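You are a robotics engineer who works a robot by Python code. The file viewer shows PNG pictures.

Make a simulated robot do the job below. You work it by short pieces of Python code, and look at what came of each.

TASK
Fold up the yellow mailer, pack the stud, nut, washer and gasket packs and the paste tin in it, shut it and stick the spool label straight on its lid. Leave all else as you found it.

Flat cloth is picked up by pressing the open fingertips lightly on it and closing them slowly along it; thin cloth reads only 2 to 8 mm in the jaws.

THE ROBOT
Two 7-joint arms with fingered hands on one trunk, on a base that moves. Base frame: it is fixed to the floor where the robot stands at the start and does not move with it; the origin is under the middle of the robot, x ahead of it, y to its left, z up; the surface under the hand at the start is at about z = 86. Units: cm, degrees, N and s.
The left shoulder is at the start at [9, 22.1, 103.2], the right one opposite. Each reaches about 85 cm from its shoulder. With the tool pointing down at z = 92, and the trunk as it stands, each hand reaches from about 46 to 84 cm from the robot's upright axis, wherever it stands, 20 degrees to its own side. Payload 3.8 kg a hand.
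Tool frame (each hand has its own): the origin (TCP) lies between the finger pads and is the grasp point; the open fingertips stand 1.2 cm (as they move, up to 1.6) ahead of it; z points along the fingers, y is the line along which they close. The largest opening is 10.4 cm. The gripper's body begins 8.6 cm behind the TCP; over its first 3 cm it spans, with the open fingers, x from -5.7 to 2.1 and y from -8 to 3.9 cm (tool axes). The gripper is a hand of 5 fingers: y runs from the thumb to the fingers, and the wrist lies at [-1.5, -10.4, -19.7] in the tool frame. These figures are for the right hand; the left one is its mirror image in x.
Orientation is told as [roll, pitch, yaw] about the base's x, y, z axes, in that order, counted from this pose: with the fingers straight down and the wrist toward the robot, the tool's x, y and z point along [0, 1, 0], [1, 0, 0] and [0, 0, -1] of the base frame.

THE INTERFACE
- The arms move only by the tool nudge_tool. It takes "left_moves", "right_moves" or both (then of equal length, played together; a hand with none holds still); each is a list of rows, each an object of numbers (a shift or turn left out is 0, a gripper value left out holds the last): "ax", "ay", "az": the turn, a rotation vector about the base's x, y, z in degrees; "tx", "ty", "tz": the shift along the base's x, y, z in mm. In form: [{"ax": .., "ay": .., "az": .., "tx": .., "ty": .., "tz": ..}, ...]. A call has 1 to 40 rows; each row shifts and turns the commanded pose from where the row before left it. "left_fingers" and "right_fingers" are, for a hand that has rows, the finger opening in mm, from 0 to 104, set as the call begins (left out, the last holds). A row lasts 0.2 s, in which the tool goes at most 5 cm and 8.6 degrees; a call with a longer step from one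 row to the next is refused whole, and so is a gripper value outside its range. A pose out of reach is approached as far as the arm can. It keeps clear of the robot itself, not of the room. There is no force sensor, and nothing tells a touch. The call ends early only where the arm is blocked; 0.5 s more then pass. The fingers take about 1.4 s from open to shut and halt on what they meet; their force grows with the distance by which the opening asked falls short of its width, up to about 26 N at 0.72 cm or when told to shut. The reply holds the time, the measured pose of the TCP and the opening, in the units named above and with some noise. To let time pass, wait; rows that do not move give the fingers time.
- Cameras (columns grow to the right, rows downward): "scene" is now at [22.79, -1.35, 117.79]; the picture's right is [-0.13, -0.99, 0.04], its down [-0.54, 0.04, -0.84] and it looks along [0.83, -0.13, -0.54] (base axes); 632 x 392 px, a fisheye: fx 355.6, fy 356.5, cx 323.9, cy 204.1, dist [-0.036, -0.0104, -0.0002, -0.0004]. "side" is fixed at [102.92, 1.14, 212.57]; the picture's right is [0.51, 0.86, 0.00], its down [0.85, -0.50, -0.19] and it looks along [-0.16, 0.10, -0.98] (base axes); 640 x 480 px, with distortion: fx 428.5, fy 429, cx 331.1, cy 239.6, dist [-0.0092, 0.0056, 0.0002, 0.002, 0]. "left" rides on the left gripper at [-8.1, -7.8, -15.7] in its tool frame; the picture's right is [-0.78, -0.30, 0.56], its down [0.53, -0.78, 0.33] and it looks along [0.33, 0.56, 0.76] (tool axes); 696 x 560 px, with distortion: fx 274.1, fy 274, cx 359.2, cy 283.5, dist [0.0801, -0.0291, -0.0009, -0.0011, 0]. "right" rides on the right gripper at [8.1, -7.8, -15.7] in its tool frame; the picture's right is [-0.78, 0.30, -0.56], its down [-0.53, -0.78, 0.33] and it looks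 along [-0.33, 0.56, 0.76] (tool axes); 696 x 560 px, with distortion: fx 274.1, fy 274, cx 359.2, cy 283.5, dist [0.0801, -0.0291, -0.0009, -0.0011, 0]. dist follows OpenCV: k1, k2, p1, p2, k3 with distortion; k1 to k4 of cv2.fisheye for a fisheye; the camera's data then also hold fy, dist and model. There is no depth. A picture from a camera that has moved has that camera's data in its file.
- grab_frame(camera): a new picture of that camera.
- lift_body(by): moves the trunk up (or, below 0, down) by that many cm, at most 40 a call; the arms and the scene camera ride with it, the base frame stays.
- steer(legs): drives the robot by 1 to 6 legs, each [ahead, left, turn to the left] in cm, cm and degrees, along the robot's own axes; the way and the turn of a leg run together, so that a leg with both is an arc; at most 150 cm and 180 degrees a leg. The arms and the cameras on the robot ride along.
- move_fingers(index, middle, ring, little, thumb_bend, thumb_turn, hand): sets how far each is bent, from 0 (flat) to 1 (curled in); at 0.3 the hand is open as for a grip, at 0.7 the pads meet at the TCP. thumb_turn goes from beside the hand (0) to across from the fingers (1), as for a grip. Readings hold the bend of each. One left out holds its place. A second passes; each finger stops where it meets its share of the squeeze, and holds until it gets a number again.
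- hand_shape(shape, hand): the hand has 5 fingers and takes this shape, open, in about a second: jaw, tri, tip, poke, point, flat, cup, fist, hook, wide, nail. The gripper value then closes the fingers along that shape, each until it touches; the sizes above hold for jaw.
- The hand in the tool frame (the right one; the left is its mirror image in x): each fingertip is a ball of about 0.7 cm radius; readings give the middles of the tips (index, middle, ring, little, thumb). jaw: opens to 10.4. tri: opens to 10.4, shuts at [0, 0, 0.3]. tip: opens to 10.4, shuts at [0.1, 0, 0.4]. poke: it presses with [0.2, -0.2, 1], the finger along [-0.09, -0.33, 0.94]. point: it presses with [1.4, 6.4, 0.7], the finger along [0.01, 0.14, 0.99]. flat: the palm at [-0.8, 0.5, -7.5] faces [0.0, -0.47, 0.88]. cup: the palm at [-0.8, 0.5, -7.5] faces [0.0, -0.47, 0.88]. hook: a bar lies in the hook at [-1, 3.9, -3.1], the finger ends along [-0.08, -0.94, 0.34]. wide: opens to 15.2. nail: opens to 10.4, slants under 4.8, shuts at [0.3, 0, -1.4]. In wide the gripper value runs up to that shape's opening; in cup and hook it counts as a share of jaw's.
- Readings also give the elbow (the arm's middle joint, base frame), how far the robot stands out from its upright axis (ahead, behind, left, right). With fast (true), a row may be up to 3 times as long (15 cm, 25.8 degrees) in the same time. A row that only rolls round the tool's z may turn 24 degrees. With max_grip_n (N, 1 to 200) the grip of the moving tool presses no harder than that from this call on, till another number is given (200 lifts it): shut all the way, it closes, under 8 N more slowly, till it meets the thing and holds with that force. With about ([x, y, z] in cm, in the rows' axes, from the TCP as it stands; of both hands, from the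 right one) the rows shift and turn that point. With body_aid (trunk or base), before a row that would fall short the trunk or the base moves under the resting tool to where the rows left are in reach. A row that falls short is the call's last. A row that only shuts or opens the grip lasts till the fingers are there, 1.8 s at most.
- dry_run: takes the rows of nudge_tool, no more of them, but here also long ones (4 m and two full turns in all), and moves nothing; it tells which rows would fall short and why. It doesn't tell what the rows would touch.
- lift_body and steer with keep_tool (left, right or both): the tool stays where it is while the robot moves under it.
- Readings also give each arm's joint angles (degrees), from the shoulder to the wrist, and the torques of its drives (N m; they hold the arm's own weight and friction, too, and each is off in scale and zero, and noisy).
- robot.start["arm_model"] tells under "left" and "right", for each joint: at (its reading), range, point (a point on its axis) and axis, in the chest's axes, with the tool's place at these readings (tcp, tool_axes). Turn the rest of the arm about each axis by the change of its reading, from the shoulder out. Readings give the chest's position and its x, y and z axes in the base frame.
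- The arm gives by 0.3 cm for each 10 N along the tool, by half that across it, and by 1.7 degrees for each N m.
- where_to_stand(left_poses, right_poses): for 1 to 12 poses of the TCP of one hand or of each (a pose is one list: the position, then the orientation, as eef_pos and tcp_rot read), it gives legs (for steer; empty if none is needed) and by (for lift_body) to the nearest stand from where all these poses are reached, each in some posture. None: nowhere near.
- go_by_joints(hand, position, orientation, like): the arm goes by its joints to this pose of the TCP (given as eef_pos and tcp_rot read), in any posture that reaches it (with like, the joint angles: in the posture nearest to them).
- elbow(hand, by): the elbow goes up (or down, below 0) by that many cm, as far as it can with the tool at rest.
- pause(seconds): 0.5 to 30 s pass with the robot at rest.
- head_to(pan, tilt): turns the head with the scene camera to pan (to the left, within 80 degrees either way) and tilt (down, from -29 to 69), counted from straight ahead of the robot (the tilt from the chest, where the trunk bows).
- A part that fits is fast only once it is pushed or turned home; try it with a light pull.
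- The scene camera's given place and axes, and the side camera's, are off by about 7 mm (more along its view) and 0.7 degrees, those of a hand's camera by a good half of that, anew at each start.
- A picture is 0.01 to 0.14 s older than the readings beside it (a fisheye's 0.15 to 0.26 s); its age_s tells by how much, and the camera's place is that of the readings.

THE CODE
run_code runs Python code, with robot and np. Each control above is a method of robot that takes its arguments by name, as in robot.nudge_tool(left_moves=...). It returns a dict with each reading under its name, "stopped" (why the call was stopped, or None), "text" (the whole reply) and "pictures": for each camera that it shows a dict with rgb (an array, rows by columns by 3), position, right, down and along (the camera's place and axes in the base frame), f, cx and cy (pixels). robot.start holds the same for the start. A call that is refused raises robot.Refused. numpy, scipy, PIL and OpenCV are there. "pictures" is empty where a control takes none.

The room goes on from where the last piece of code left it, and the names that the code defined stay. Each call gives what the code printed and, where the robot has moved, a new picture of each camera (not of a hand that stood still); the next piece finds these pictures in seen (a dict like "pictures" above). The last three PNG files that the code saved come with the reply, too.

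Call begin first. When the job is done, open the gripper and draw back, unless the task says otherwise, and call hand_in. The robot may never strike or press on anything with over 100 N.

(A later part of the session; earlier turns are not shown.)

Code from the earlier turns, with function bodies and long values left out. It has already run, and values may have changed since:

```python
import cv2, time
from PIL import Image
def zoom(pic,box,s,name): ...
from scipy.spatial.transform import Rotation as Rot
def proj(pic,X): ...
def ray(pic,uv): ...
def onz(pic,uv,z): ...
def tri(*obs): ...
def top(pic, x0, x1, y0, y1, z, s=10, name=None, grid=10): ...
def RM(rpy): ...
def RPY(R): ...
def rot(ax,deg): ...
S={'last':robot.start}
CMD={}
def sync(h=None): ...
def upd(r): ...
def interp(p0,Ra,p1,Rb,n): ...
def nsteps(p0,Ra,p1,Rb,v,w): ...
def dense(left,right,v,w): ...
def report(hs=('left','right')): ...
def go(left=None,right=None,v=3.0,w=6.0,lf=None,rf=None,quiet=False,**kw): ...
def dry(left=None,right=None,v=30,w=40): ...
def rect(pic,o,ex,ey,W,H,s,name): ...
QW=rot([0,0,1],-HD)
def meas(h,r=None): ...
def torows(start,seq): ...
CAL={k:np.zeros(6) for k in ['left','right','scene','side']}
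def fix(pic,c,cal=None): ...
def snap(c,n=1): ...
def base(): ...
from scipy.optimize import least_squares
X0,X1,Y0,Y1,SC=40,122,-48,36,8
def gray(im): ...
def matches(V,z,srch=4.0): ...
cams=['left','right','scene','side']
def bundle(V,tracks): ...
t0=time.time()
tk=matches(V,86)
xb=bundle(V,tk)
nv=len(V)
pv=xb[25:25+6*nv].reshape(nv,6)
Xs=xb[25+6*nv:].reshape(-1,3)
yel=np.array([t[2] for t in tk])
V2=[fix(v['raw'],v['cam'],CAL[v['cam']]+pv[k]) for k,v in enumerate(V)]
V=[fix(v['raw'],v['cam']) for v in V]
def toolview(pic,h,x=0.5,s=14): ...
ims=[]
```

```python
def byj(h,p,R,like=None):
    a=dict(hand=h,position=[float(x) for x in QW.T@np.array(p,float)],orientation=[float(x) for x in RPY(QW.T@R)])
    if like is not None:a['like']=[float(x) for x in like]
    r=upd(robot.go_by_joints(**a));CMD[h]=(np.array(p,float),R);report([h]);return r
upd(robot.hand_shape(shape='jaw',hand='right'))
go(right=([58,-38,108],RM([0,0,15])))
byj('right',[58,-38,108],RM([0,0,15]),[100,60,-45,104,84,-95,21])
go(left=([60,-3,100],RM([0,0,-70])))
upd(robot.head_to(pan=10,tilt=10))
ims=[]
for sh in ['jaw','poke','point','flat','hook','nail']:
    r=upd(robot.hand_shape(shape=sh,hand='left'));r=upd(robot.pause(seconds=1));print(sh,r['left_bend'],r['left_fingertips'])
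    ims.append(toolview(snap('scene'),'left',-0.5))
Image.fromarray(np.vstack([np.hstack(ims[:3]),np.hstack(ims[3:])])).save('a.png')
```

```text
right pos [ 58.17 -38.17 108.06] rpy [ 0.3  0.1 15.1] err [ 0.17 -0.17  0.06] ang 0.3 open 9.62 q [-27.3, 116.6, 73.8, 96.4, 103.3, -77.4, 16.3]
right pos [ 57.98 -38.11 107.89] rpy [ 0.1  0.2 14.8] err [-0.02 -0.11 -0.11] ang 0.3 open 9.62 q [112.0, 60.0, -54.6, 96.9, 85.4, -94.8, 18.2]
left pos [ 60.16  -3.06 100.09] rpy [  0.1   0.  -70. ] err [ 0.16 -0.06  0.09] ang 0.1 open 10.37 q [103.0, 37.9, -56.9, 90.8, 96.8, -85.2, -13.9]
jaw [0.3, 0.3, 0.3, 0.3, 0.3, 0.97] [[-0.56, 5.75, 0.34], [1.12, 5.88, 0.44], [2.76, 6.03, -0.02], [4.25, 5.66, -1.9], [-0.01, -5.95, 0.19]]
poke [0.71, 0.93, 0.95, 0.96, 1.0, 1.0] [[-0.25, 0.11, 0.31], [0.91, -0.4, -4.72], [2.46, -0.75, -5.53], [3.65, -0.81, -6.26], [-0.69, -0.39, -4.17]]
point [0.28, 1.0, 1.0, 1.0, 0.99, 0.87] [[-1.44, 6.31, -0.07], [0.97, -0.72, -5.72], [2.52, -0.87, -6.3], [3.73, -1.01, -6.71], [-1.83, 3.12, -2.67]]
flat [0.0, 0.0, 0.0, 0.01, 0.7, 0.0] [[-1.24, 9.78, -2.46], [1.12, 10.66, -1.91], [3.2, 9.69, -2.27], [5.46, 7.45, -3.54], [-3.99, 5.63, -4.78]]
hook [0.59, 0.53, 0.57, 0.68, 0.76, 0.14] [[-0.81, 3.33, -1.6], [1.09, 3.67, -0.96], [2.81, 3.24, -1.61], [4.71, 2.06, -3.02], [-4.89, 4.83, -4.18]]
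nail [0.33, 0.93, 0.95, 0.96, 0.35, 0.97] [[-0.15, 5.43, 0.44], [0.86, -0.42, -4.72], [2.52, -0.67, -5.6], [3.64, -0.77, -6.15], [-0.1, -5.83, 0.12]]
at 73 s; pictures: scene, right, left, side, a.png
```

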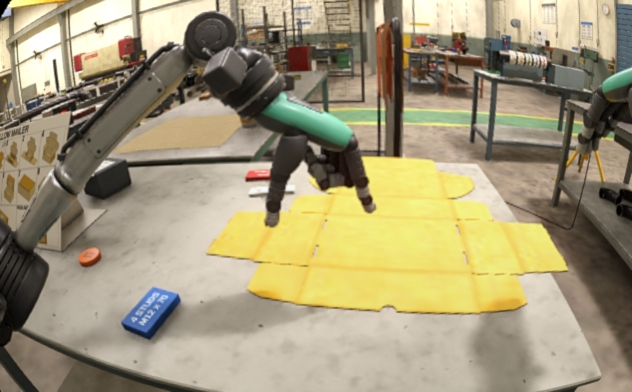

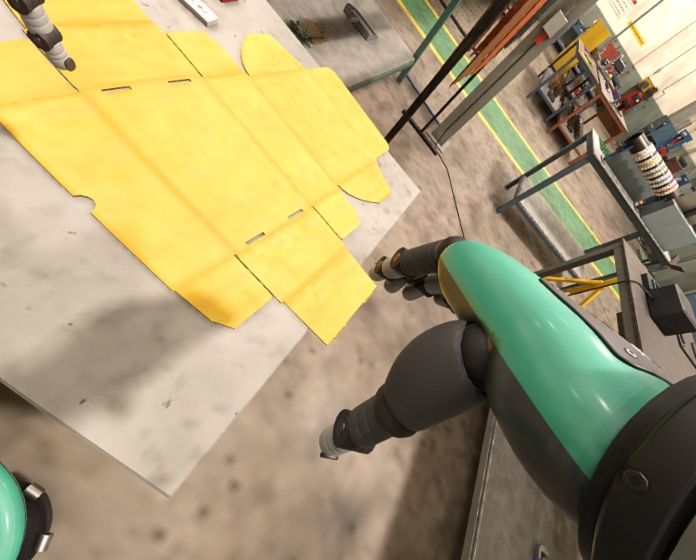

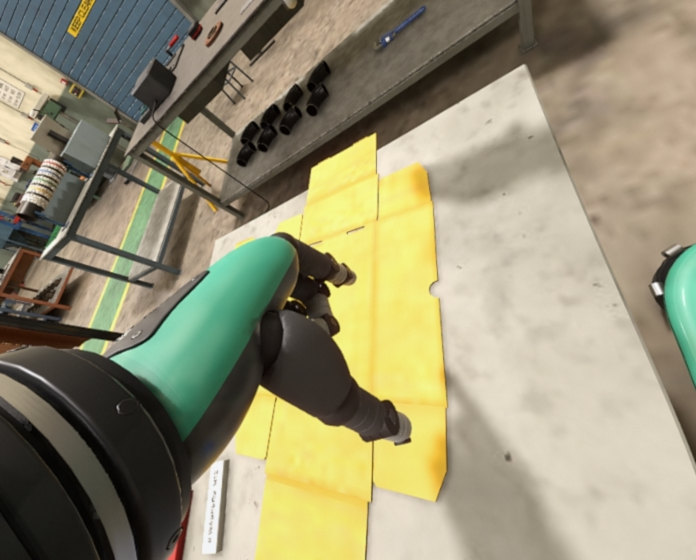

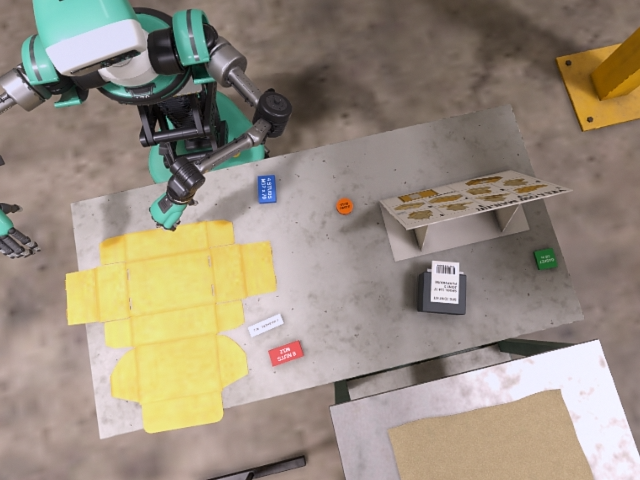

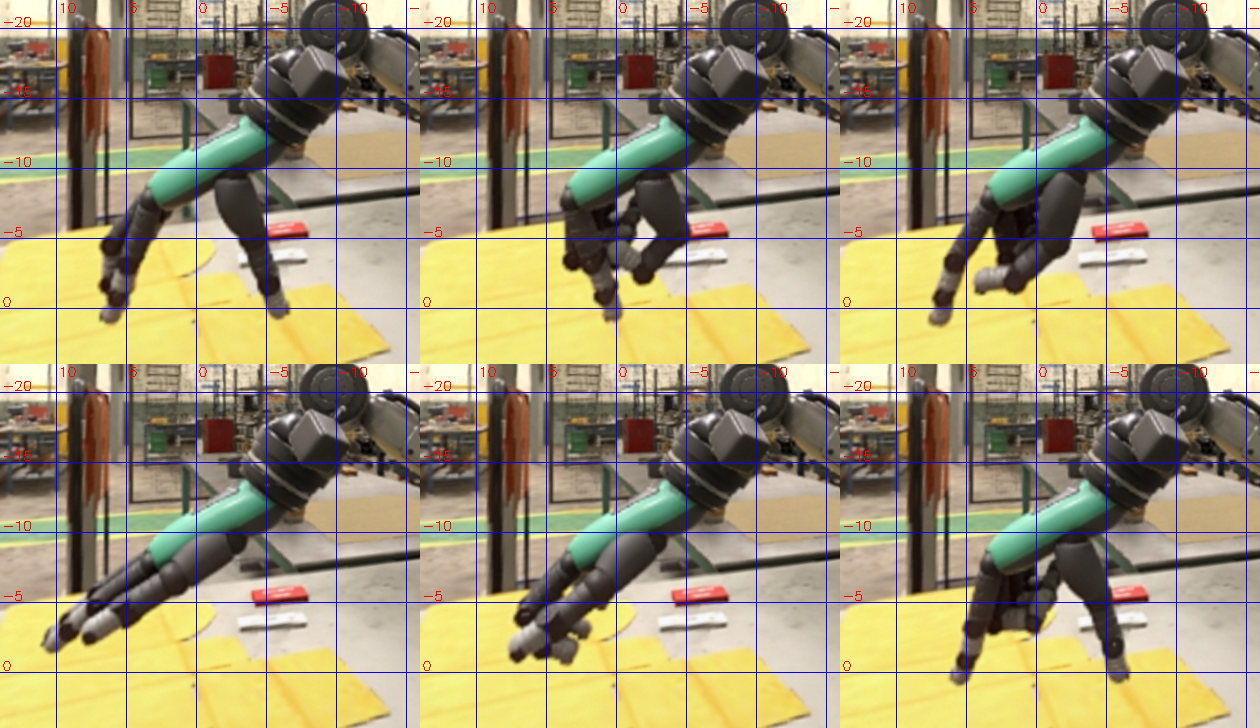

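```python
upd(robot.head_to(pan=0,tilt=25))
upd(robot.hand_shape(shape='point',hand='left'))
go(left=([56,20,104],RM([0,0,-45])),right=([74,-19,96],RM([0,0,25])),rf=104)
def tips(h):
    p,R=meas(h); return p+np.array(S['last'][h+'_fingertips'])@R.T
def st(h):
    p,R=meas(h);c,C=CMD[h]
    print(h,'cmd',c,'err',p-c,'rot',np.degrees(Rot.from_matrix(R@C.T).as_rotvec()).round(1),'bend',S['last'][h+'_bend'],'tipz',tips(h)[:,2],'tq',S['last'][h+'_joint torques'])
for z in [88.5,87.7,87.4,87.2,87.0,86.85]:
    go(right=([74,-19,z],None),v=1.5,quiet=True);st('right')
```

```text
left pos [ 56.08  19.9  104.06] rpy [ -0.1  -0.3 -45. ] err [ 0.08 -0.1   0.06] ang 0.3 open 9.61 q [100.8, 71.9, -47.5, 100.6, 103.4, -90.2, -9.8]
right pos [ 73.92 -19.14  95.96] rpy [ 0.   0.2 25.1] err [-0.08 -0.14 -0.04] ang 0.2 open 9.62 q [106.3, 23.8, -65.9, 66.2, 71.7, -75.6, 12.2]
right cmd [ 74.  -19.   88.5] err [-0.01 -0.1  -0.04] rot [-0.   0.1  0. ] bend [0.31, 0.3, 0.3, 0.3, 0.34, 0.97] tipz [88.19 88.06 88.5  90.35 88.28] tq [20.14, 0.71, 10.62, 2.78, -0.12, 0.79, 0.07]
right cmd [ 74.  -19.   87.7] err [ 0.04 -0.13 -0.03] rot [-0.   0.1  0. ] bend [0.31, 0.3, 0.3, 0.3, 0.34, 0.97] tipz [87.4  87.27 87.71 89.56 87.49] tq [20.71, 0.35, 10.54, 2.58, -0.15, 0.85, 0.04]
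right cmd [ 74.  -19.   87.4] err [ 0.04 -0.07  0.18] rot [ 0.  -0.1 -0.2] bend [0.31, 0.3, 0.3, 0.3, 0.34, 0.97] tipz [87.33 87.2  87.64 89.49 87.38] tq [19.49, 0.31, 9.95, 2.63, -0.07, 0.82, 0.02]
right cmd [ 74.  -19.   87.2] err [-0.01 -0.16  0.32] rot [ 0.1 -0.3 -0.2] bend [0.31, 0.3, 0.3, 0.3, 0.34, 0.97] tipz [87.29 87.24 87.6  89.45 87.35] tq [18.5, 0.03, 8.99, 2.91, 0.03, 0.67, -0.01]
right cmd [ 74. -19.  87.] err [-0.02 -0.21  0.56] rot [ 0.2 -0.6 -0.2] bend [0.31, 0.3, 0.3, 0.3, 0.34, 0.97] tipz [87.36 87.22 87.68 89.53 87.36] tq [16.13, -0.2, 7.62, 2.05, 0.06, 0.34, 0.02]
right cmd [ 74.   -19.    86.85] err [-0.03 -0.22  0.67] rot [ 0.1 -0.7 -0.1] bend [0.31, 0.3, 0.3, 0.3, 0.34, 0.97] tipz [87.33 87.2  87.65 89.5  87.31] tq [15.18, -0.28, 7.1, 2.05, 0.08, 0.18, 0.03]
at 86 s; pictures: scene, right, left, side
```

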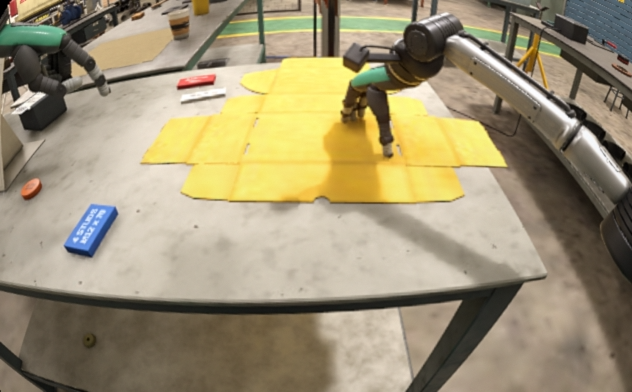

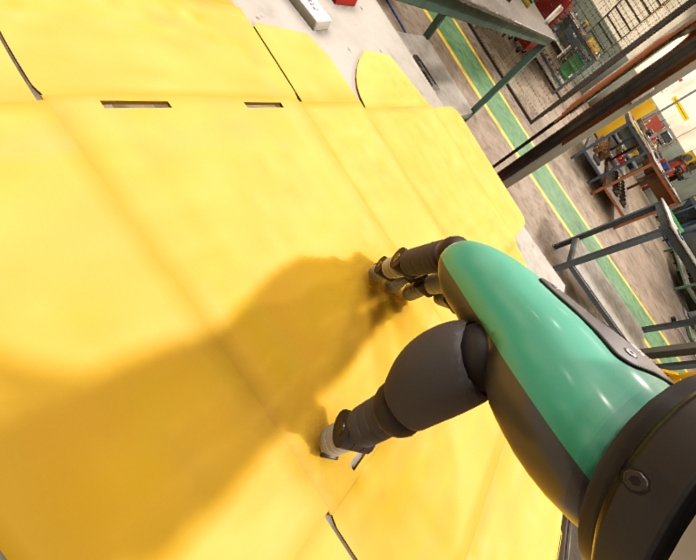

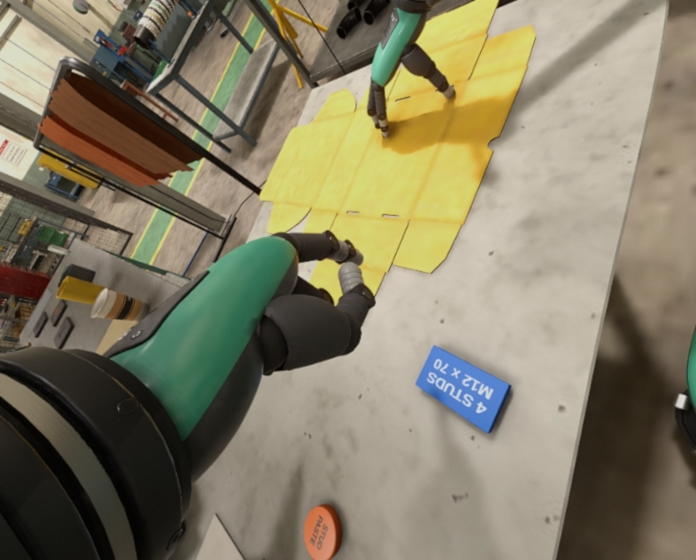

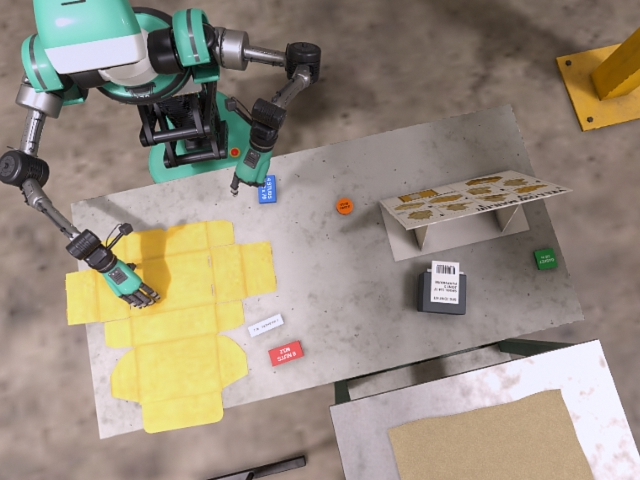

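```python
c=np.array([75.8,-12.2,0]);Q=rot([0,0,1],3.6)
p,R=CMD['right'];p=p.copy();p[2]=87.0
p1=c+Q@(p-c)+np.array([-20.0,-11.8,0])
pm=(p+p1)/2+np.array([1,-1,0])
print(dry(right=(p1,Q@R))[:100])
go(right=[(p,R),(pm,rot([0,0,1],1.8)@R)],v=1.0);st('right')
top(snap('side'),30,122,-60,30,86.1,10,'a.png',5);
```

```text
every row is in reach
right fingertips at the last pose, as now bent (base frame): [[48.2, -44.1, 86
right pos [ 65.34 -25.76  87.32] rpy [ 0.2 -0.8 27.1] err [0.13 0.19 0.32] ang 0.9 open 10.14 q [92.9, 49.3, -66.1, 98.5, 71.9, -68.1, 17.7]
right cmd [ 65.22 -25.95  87.  ] err [0.13 0.19 0.32] rot [ 0.5 -0.6  0.3] bend [0.31, 0.29, 0.3, 0.3, 0.3, 0.97] tipz [87.14 87.   87.44 89.28 87.17] tq [12.69, 1.96, 7.09, 0.58, 0.16, -0.76, -0.08]
at 91 s; pictures: scene, right, side, a.png
```

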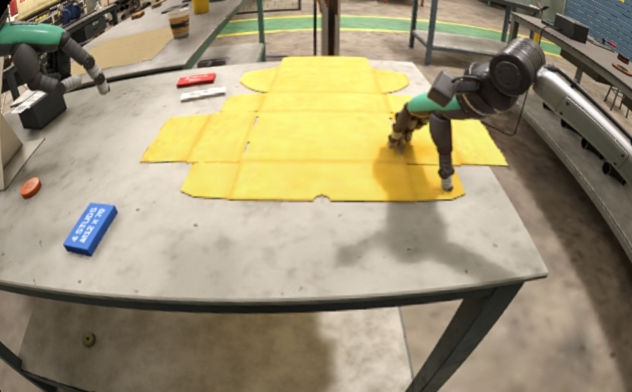

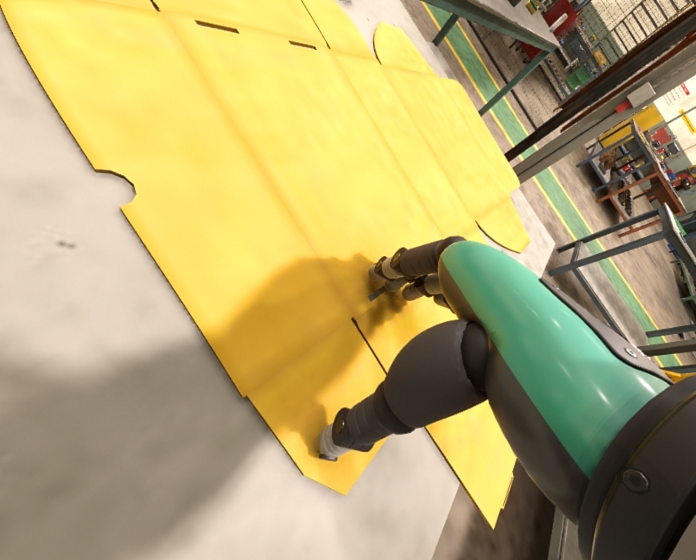

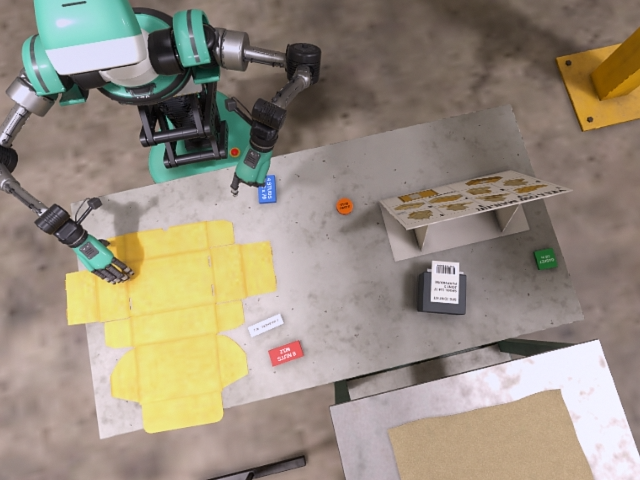

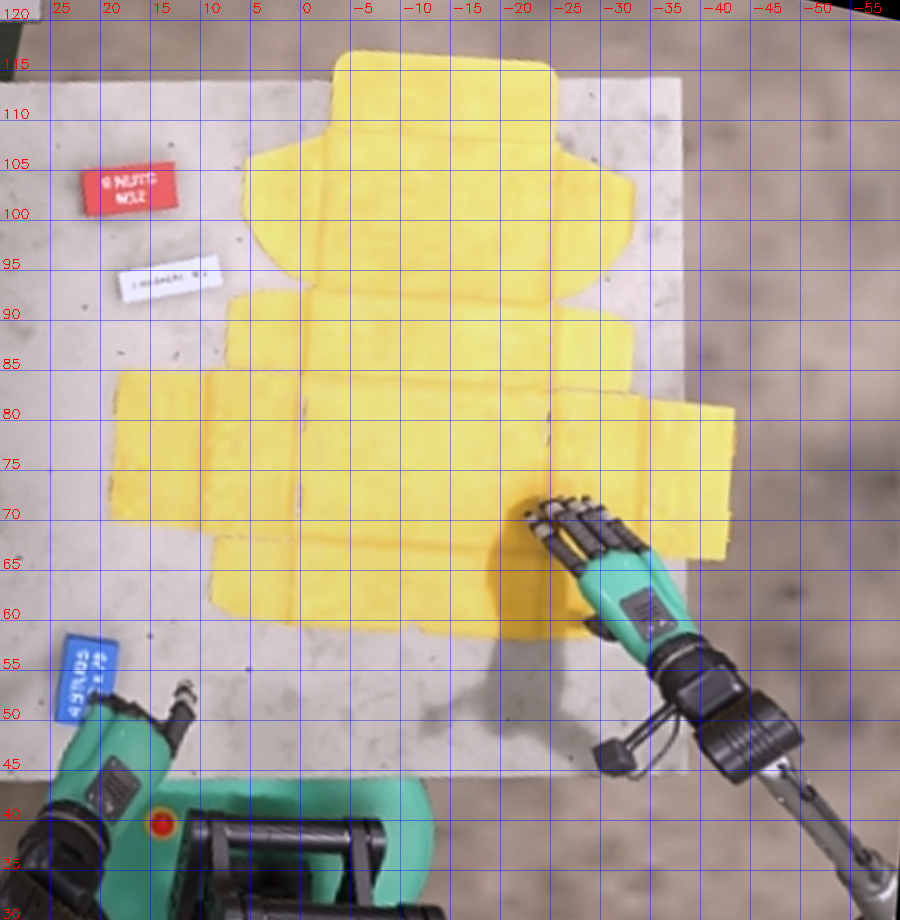

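```python
go(right=([65,-26,94],None))
def fing(h,wait=0.5,**k):
    r=upd(robot.move_fingers(hand=h,**k))
    if wait: r=upd(robot.pause(seconds=wait))
    print(h,r[h+'_bend'],r[h+'_fingertips']);return r
for h in ['left','right']:
    upd(robot.hand_shape(shape='flat',hand=h))
    fing(h,index=0.07,middle=0.0,ring=0.04,little=0.0,thumb_bend=0.5,thumb_turn=0.0)
AM=robot.start['arm_model']
def fk(h,q,r=None):
    r=r or S['last'];m=AM[h]
    Cp=QW@np.array(r['chest position']);CR=QW@np.array(r['chest axes']).T
    Rr=CR.copy();t=Cp.copy();pts=[];axs=[]
    for i in range(7):
        a=np.array(m['axis'][i]);a/=np.linalg.norm(a);o=np.array(m['point'][i])
        pts.append(Rr@o+t);axs.append(Rr@a)
        Q=Rot.from_rotvec(a*np.radians(q[i]-m['at'][i])).as_matrix()
        t=t+Rr@(o-Q@o);Rr=Rr@Q
    return Rr@np.array(m['tcp'])+t,Rr@np.array(m['tool_axes']).T,np.array(pts),np.array(axs)
for h in ['left','right']:
    p,R,pts,axs=fk(h,S['last'][h+'_joint angles']);print(p,RPY(R),meas(h)[0],RPY(meas(h)[1]));print(pts)
```

```text
right pos [ 65.04 -26.02  94.07] rpy [ 0.3  0.  26.8] err [ 0.04 -0.02  0.07] ang 0.3 open 10.13 q [99.1, 46.9, -62.4, 95.7, 76.3, -76.9, 16.7]
left [0.08, 0.01, 0.04, 0.01, 0.4, 0.12] [[-1.02, 8.84, -1.71], [1.12, 10.58, -1.86], [3.18, 9.35, -1.91], [5.49, 7.43, -3.65], [-9.83, -0.09, -6.98]]
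right [0.07, 0.0, 0.04, 0.0, 0.39, 0.11] [[1.02, 8.92, -1.57], [-1.12, 10.62, -1.85], [-3.22, 9.29, -1.91], [-5.5, 7.72, -3.72], [9.82, -0.02, -6.95]]
[ 56.09  19.91 104.16] [ -0.19  -0.17 -45.01] [ 56.06  19.8  104.09] [ -0.1  -0.2 -45. ]
[[ 13.39   6.62 103.01]
 [ 13.71  13.51 103.01]
 [ 16.81  21.7  102.75]
 [ 26.26  40.03 103.91]
 [ 34.76  38.07 110.46]
 [ 49.77  28.44 123.85]
 [ 52.11  26.08 119.47]]
[ 65.02 -25.92  94.07] [ 0.2   0.04 26.84] [ 65.04 -26.03  94.02] [ 0.2  0.  26.8]
[[ 12.01 -23.76 103.01]
 [ 11.69 -30.66 103.01]
 [ 17.33 -37.33 102.22]
 [ 32.63 -51.17 101.47]
 [ 41.68 -46.45 105.31]
 [ 56.43 -32.03 113.8 ]
 [ 59.37 -30.53 109.4 ]]
at 97 s; pictures: scene, right, left, side
```

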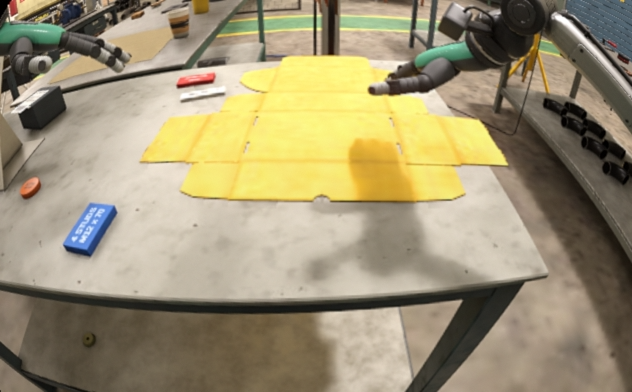

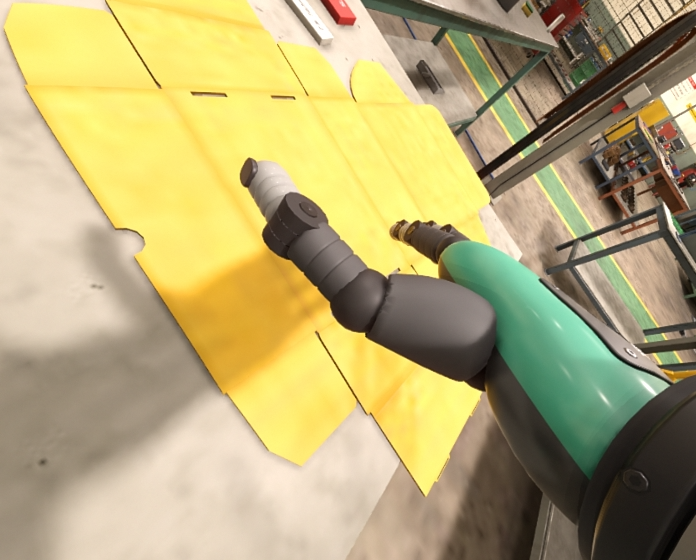

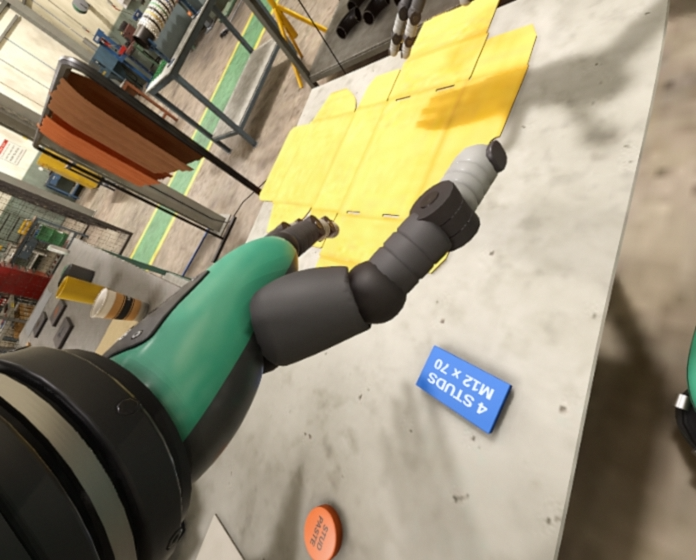

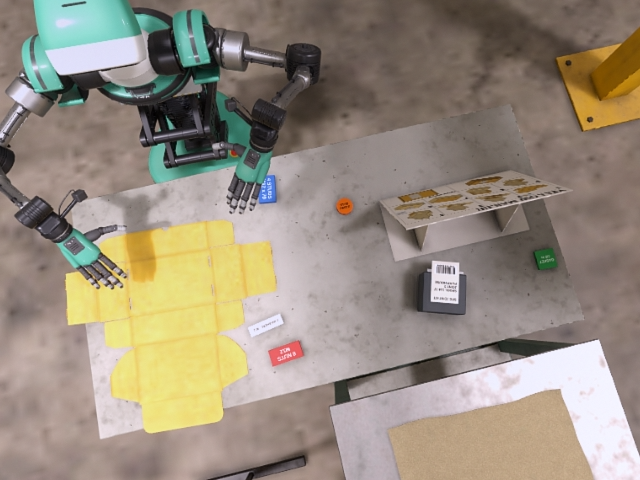

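```python
for h in ['left','right']: fing(h,thumb_bend=0.7,thumb_turn=0.0)
def TP(tip,R,off): return (np.array(tip,float)-R@np.array(off,float),R)
MID={'left':np.array([1.12,10.6,-1.86]),'right':np.array([-1.12,10.6,-1.86])}
RL=RM([0,0,-25]);RR=RM([0,0,25])
def both(z): return dict(left=TP([79,-3,z],RL,MID['left']),right=TP([78,-22,z],RR,MID['right']))
print(dry(**both(92))[:100])
go(**both(92))
for z in [88,87.2,86.9,86.7,86.5,86.3]:
    go(**both(z),v=1.5,quiet=True);print(z);st('left');st('right')
```

```text
left [0.08, 0.01, 0.04, 0.01, 0.34, 0.08] [[-1.02, 8.84, -1.71], [1.12, 10.58, -1.86], [3.18, 9.35, -1.91], [5.49, 7.43, -3.65], [-9.58, 1.11, -6.48]]
right [0.07, 0.0, 0.04, 0.0, 0.33, 0.07] [[1.02, 8.92, -1.57], [-1.12, 10.62, -1.85], [-3.22, 9.29, -1.91], [-5.48, 7.58, -3.69], [9.65, 1.32, -6.85]]
every row is in reach
left fingertips at the last pose, as now bent (base frame): [[71.9, -27.2, 91.
left pos [69.1   0.42 90.2 ] rpy [  0.    0.1 -24.7] err [ 0.18 -0.05  0.06] ang 0.3 open 10.95 q [97.8, 39.8, -66.9, 91.5, 66.9, -74.4, 26.8]
right pos [ 68.17 -25.43  90.03] rpy [ 0.  -0.2 25.2] err [ 0.25  0.04 -0.11] ang 0.3 open 11.01 q [96.0, 43.4, -64.5, 90.4, 71.9, -72.3, 16.2]
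88
left cmd [68.92  0.46 86.14] err [ 0.17 -0.13  0.  ] rot [-0.  -0.   0.3] bend [0.08, 0.01, 0.04, 0.0, 0.34, 0.06] tipz [87.85 88.   88.05 89.79 92.22] tq [14.79, -0.05, 8.09, 1.12, -0.45, 0.79, 0.02]
right cmd [ 67.92 -25.46  86.14] err [ 0.14 -0.07 -0.12] rot [ 0.1 -0.3  0.1] bend [0.07, 0.0, 0.04, 0.0, 0.34, 0.11] tipz [87.64 87.93 87.98 89.75 92.23] tq [17.51, 0.41, 11.77, 1.72, -0.1, 1.0, -0.05]
87.2
left cmd [68.92  0.46 85.34] err [ 0.24 -0.06 -0.04] rot [-0.  -0.   0.3] bend [0.08, 0.01, 0.04, 0.0, 0.34, 0.06] tipz [87.01 87.16 87.21 88.95 91.38] tq [14.65, 0.57, 8.2, 1.81, -0.39, 0.75, 0.05]
right cmd [ 67.92 -25.46  85.34] err [-0.03  0.01 -0.01] rot [ 0.2 -0.1  0.2] bend [0.07, 0.0, 0.04, 0.0, 0.33, 0.11] tipz [86.93 87.22 87.27 89.04 91.63] tq [17.63, 1.46, 11.57, 1.9, -0.14, 0.98, -0.02]
86.9
left cmd [68.92  0.46 85.04] err [ 0.05 -0.17  0.11] rot [-0.  -0.1  0.3] bend [0.07, 0.01, 0.04, 0.0, 0.34, 0.06] tipz [86.88 87.03 87.08 88.81 91.23] tq [13.79, 0.86, 7.67, 1.44, -0.38, 0.61, 0.03]
right cmd [ 67.92 -25.46  85.04] err [ 0.11 -0.02  0.06] rot [ 0.3 -0.3  0.4] bend [0.06, 0.0, 0.04, 0.0, 0.34, 0.09] tipz [86.8  87.02 87.07 88.83 91.5 ] tq [16.39, 1.59, 10.73, 2.18, -0.11, 0.77, 0.04]
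86.7
left cmd [68.92  0.46 84.84] err [ 0.07 -0.19  0.32] rot [-0.5 -0.6  0.3] bend [0.06, 0.01, 0.04, 0.0, 0.34, 0.06] tipz [86.77 87.15 87.17 88.88 91.29] tq [12.14, 0.93, 6.29, 0.89, -0.22, 0.15, -0.03]
right cmd [ 67.92 -25.46  84.84] err [0.14 0.05 0.23] rot [ 0.4 -0.6  0.3] bend [0.07, 0.0, 0.04, 0.0, 0.78, 0.09] tipz [86.84 87.05 87.09 88.84 91.32] tq [14.81, 1.86, 9.37, 1.41, -0.09, 0.06, 0.0]
86.5
left cmd [68.92  0.46 84.64] err [ 0.07 -0.03  0.09] rot [-0.2 -0.4  0.2] bend [0.02, 0.0, 0.03, 0.0, 0.34, 0.06] tipz [86.85 86.82 86.8  88.43 90.82] tq [13.66, 0.61, 7.23, 1.53, -0.14, 0.33, 0.03]
right cmd [ 67.92 -25.46  84.64] err [0.02 0.02 0.37] rot [ 0.6 -0.9  0.2] bend [0.05, 0.0, 0.04, 0.0, 0.33, 0.1] tipz [86.91 87.06 87.09 88.83 91.41] tq [14.92, 1.49, 8.57, 1.72, -0.04, 0.22, -0.08]
86.3
left cmd [68.92  0.46 84.44] err [-0.   -0.16  0.31] rot [-0.2 -0.5  0.2] bend [0.01, 0.0, 0.01, 0.0, 0.34, 0.06] tipz [86.96 87.12 87.23 88.46 90.84] tq [13.3, 0.58, 7.24, 0.91, -0.19, 0.51, -0.08]
right cmd [ 67.92 -25.46  84.44] err [ 0.14 -0.02  0.18] rot [ 0.4 -0.8  0.2] bend [0.03, 0.0, 0.04, 0.0, 0.34, 0.08] tipz [86.84 86.74 86.7  88.43 90.89] tq [13.91, 1.32, 8.7, 2.1, 0.07, 0.13, -0.03]
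at 108 s; pictures: scene, right, left, side
```

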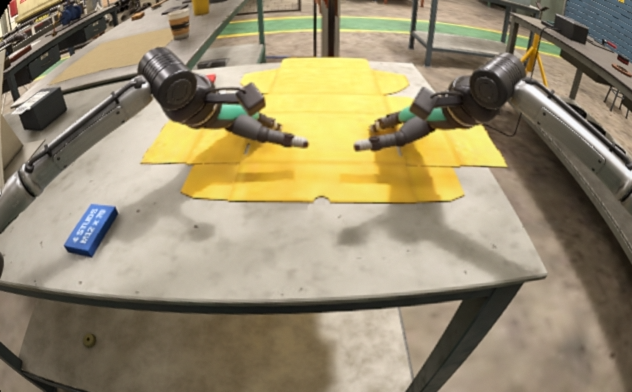

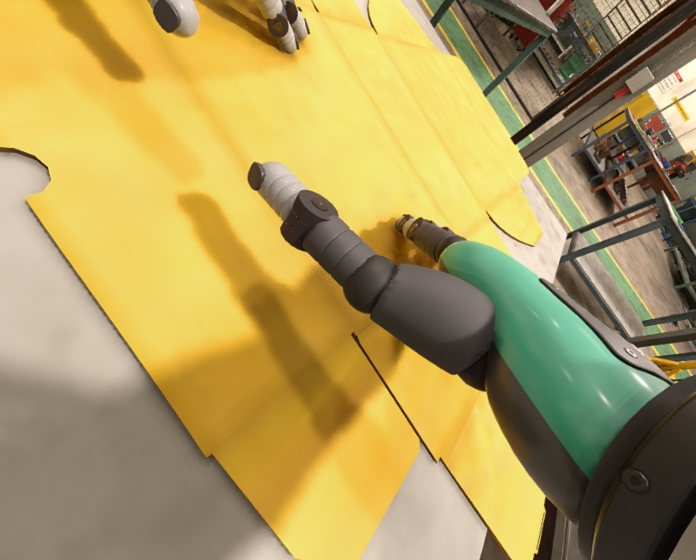

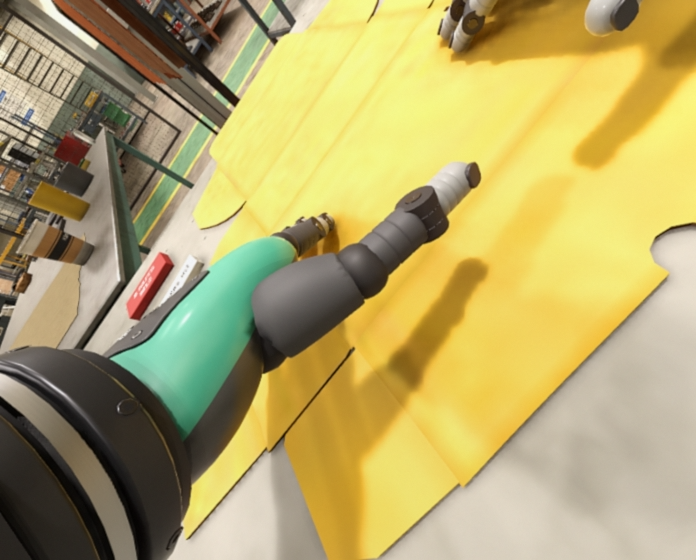

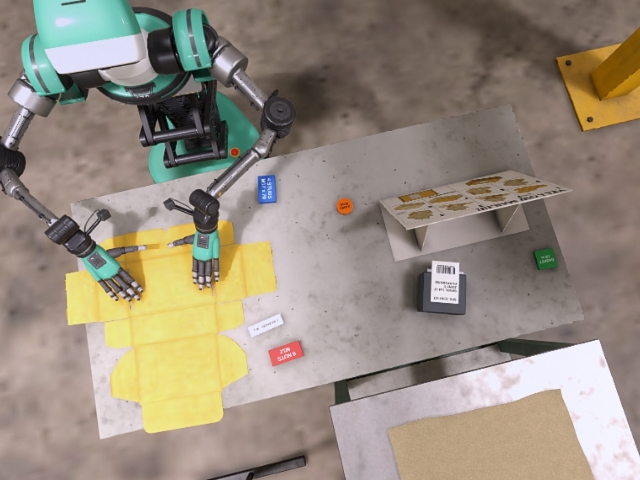

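```python
def rigid(c,deg,d,hs=('left','right')):
    Q=rot([0,0,1],deg);c=np.array([c[0],c[1],0.]);d=np.array(d,float)
    return {h:(c+Q@(CMD[h][0]-c)+d,Q@CMD[h][1]) for h in hs}
go(**rigid([75.8,-12.2],1.5,[-5,-4,0]),v=0.8);st('left');st('right')
top(snap('side'),30,122,-60,30,86.1,10,'a.png',5);
```

```text
left pos [63.83 -3.76 84.68] rpy [  0.   -0.7 -23.2] err [ 0.23 -0.04  0.24] ang 0.8 open 11.14 q [90.6, 40.4, -69.4, 104.7, 56.3, -73.8, 41.3]
right pos [ 63.27 -29.45  84.76] rpy [ 0.1 -1.1 26.7] err [0.   0.22 0.32] ang 1.1 open 11.22 q [87.0, 57.3, -64.3, 103.8, 72.3, -64.2, 15.4]
left cmd [63.59 -3.72 84.44] err [ 0.23 -0.04  0.24] rot [-0.3 -0.6  0.3] bend [0.02, 0.0, 0.01, 0.0, 0.34, 0.06] tipz [86.93 86.82 87.22 88.42 90.77] tq [11.38, 0.04, 6.52, 1.69, 0.27, 0.29, -0.09]
right cmd [ 63.27 -29.67  84.44] err [0.   0.22 0.32] rot [ 0.6 -0.9  0.2] bend [0.03, 0.0, 0.03, 0.0, 0.34, 0.1] tipz [86.8  86.97 86.87 88.59 91.01] tq [12.72, 2.57, 9.31, -0.33, -0.18, -0.11, 0.06]
at 110 s; pictures: scene, right, left, side, a.png
```

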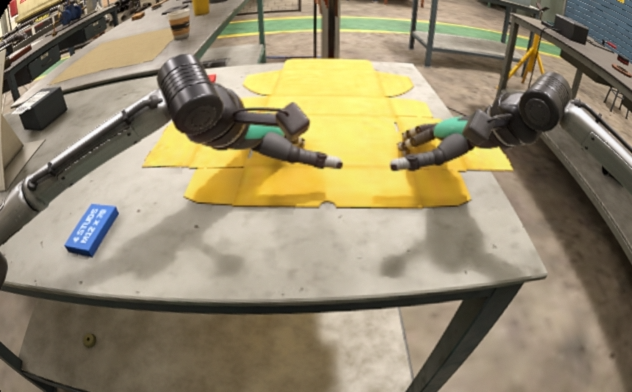

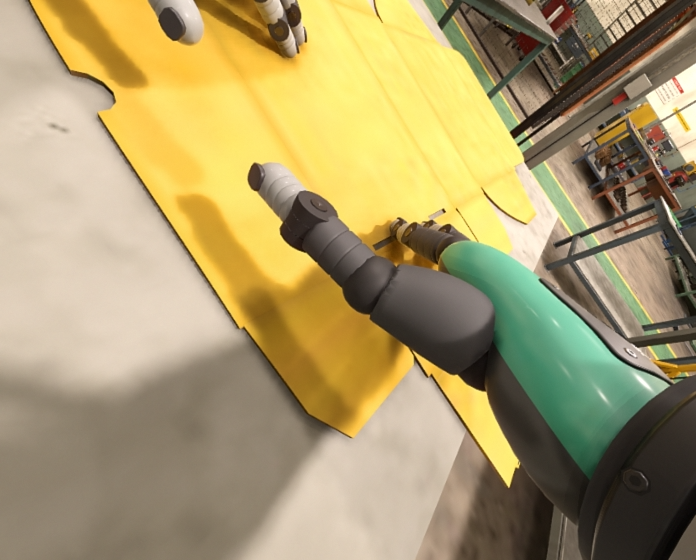

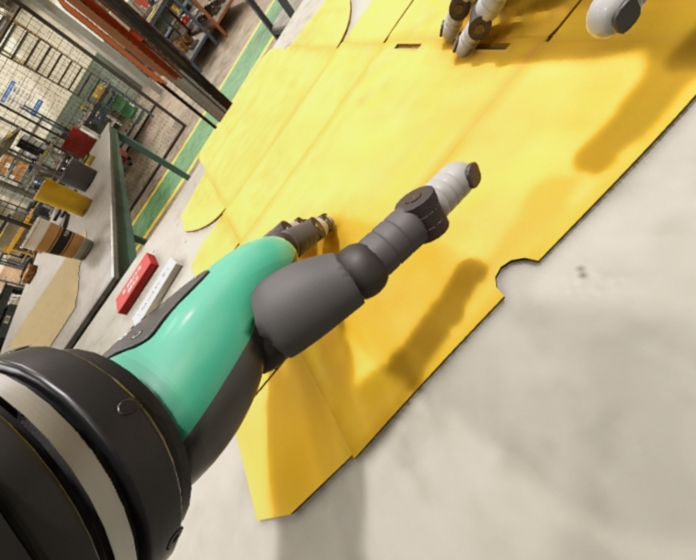

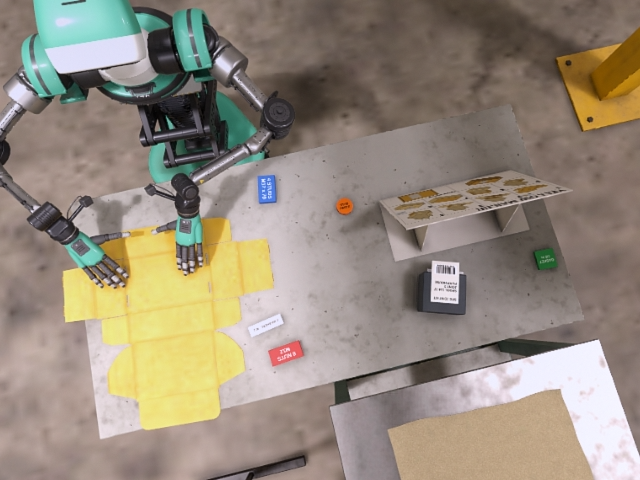

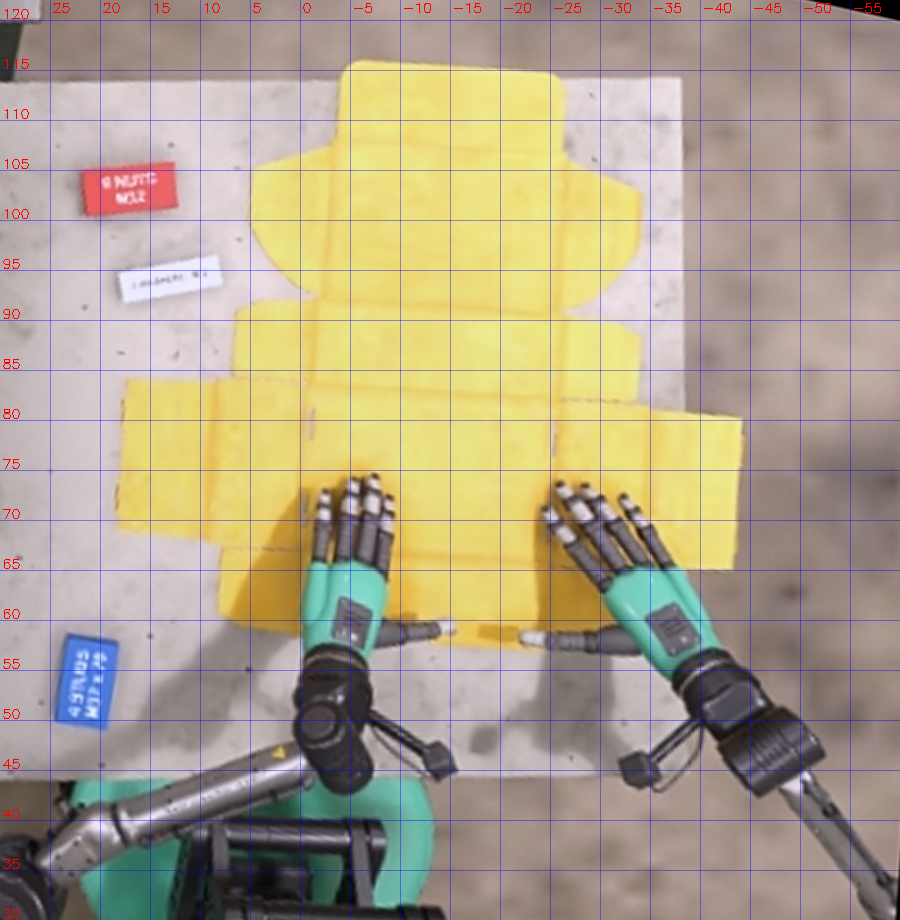

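```python
def up(h,dz,**k):
    return go(**{h:(CMD[h][0]+np.array([0,0,dz]),None)},**k)
up('right',10,quiet=True)
upd(robot.hand_shape(shape='jaw',hand='right'))
THB={'left':np.array([0,-5.95,0.2]),'right':np.array([0,-5.95,0.2])}
for yaw in [0,20,40]:
  for pit in [-45,-55,-65]:
    t=TP([54,-21,92],RM([0,pit,yaw]),THB['right'])
    print(yaw,pit,dry(right=t)[:160].split('\n')[0])
```

```text
0 -45 every row is in reach
0 -55 every row is in reach
0 -65 right hand would fall short: row 2 (row 2: joint 4 at its end (1 is at the shoulder); short by 2.4 cm and 14.0 degrees; the last pose is in reach with the trunk
20 -45 every row is in reach
20 -55 every row is in reach
20 -65 every row is in reach
40 -45 every row is in reach
40 -55 every row is in reach
40 -65 every row is in reach
at 114 s; pictures: scene, right, side
```

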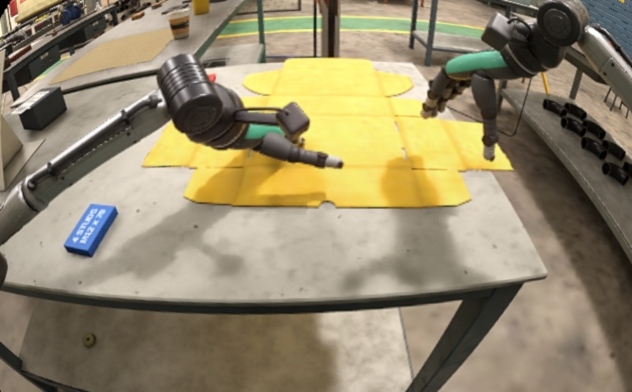

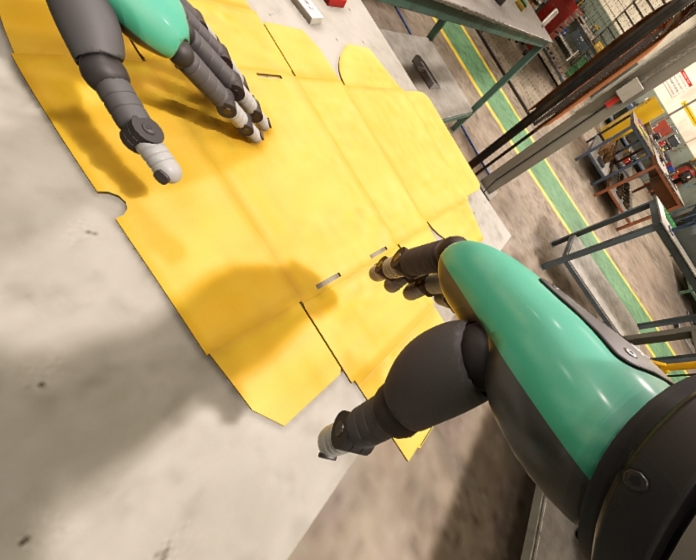

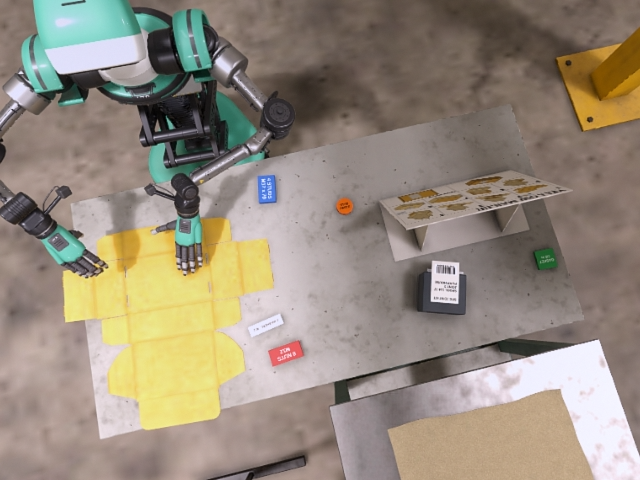

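```python
up('left',12,quiet=True)
upd(robot.hand_shape(shape='flat',hand='left'))
go(left=([58,10,102],RM([0,0,-45])),right=([56,-34,102],RM([0,0,25])))
r=upd(robot.lift_body(by=10));sync();print(r['chest position'],r['chest axes'],r['stands out'],r['trunk travel left (down, up)'])
def drive(x,y,hd=0):
    b=base();Q=rot([0,0,1],-b[2]);d=Q@np.array([x-b[0],y-b[1],0]);t=hd-b[2]
    legs=[[float(d[0]),float(d[1]),0]] if np.hypot(d[0],d[1])>0.3 else []
    if abs(t)>0.5: legs.append([0,0,float(t)])
    r=upd(robot.steer(legs=legs));sync();print('base',base(),r['stands out']);return r
drive(10,-13,-3)
report()
```

```text
left pos [ 58.22   9.89 102.03] rpy [ -0.2  -0.2 -44.9] err [ 0.22 -0.11  0.03] ang 0.3 open 0.0 q [100.1, 59.4, -50.2, 104.4, 94.1, -86.9, 2.9]
right pos [ 56.14 -33.87 101.91] rpy [ 0.  -0.3 25.4] err [ 0.14  0.13 -0.09] ang 0.5 open 10.19 q [101.9, 64.6, -52.7, 108.7, 88.8, -86.1, 15.5]
[2.1, -9.36, 115.08] [[0.9293, -0.3403, -0.1438], [0.3438, 0.939, 0.0], [0.135, -0.0494, 0.9896]] [64.4, 36.7, 50.0, 52.0] [-22.4, 23.2]
base [  9.91 -13.01  -2.3 ] [64.3, 37.1, 50.1, 52.0]
left pos [ 64.48   4.79 112.06] rpy [  0.    0.  -44.8] err [0. 0. 0.] ang 0.0 open 0.0 q [79.9, 46.5, -34.5, 96.6, 80.7, -95.3, -1.9]
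right pos [ 62.53 -39.03 111.94] rpy [ 0.   0.  24.9] err [0. 0. 0.] ang 0.0 open 10.19 q [79.7, 52.0, -35.9, 101.0, 76.2, -93.9, 10.7]
at 121 s; pictures: scene, right, left, side
```

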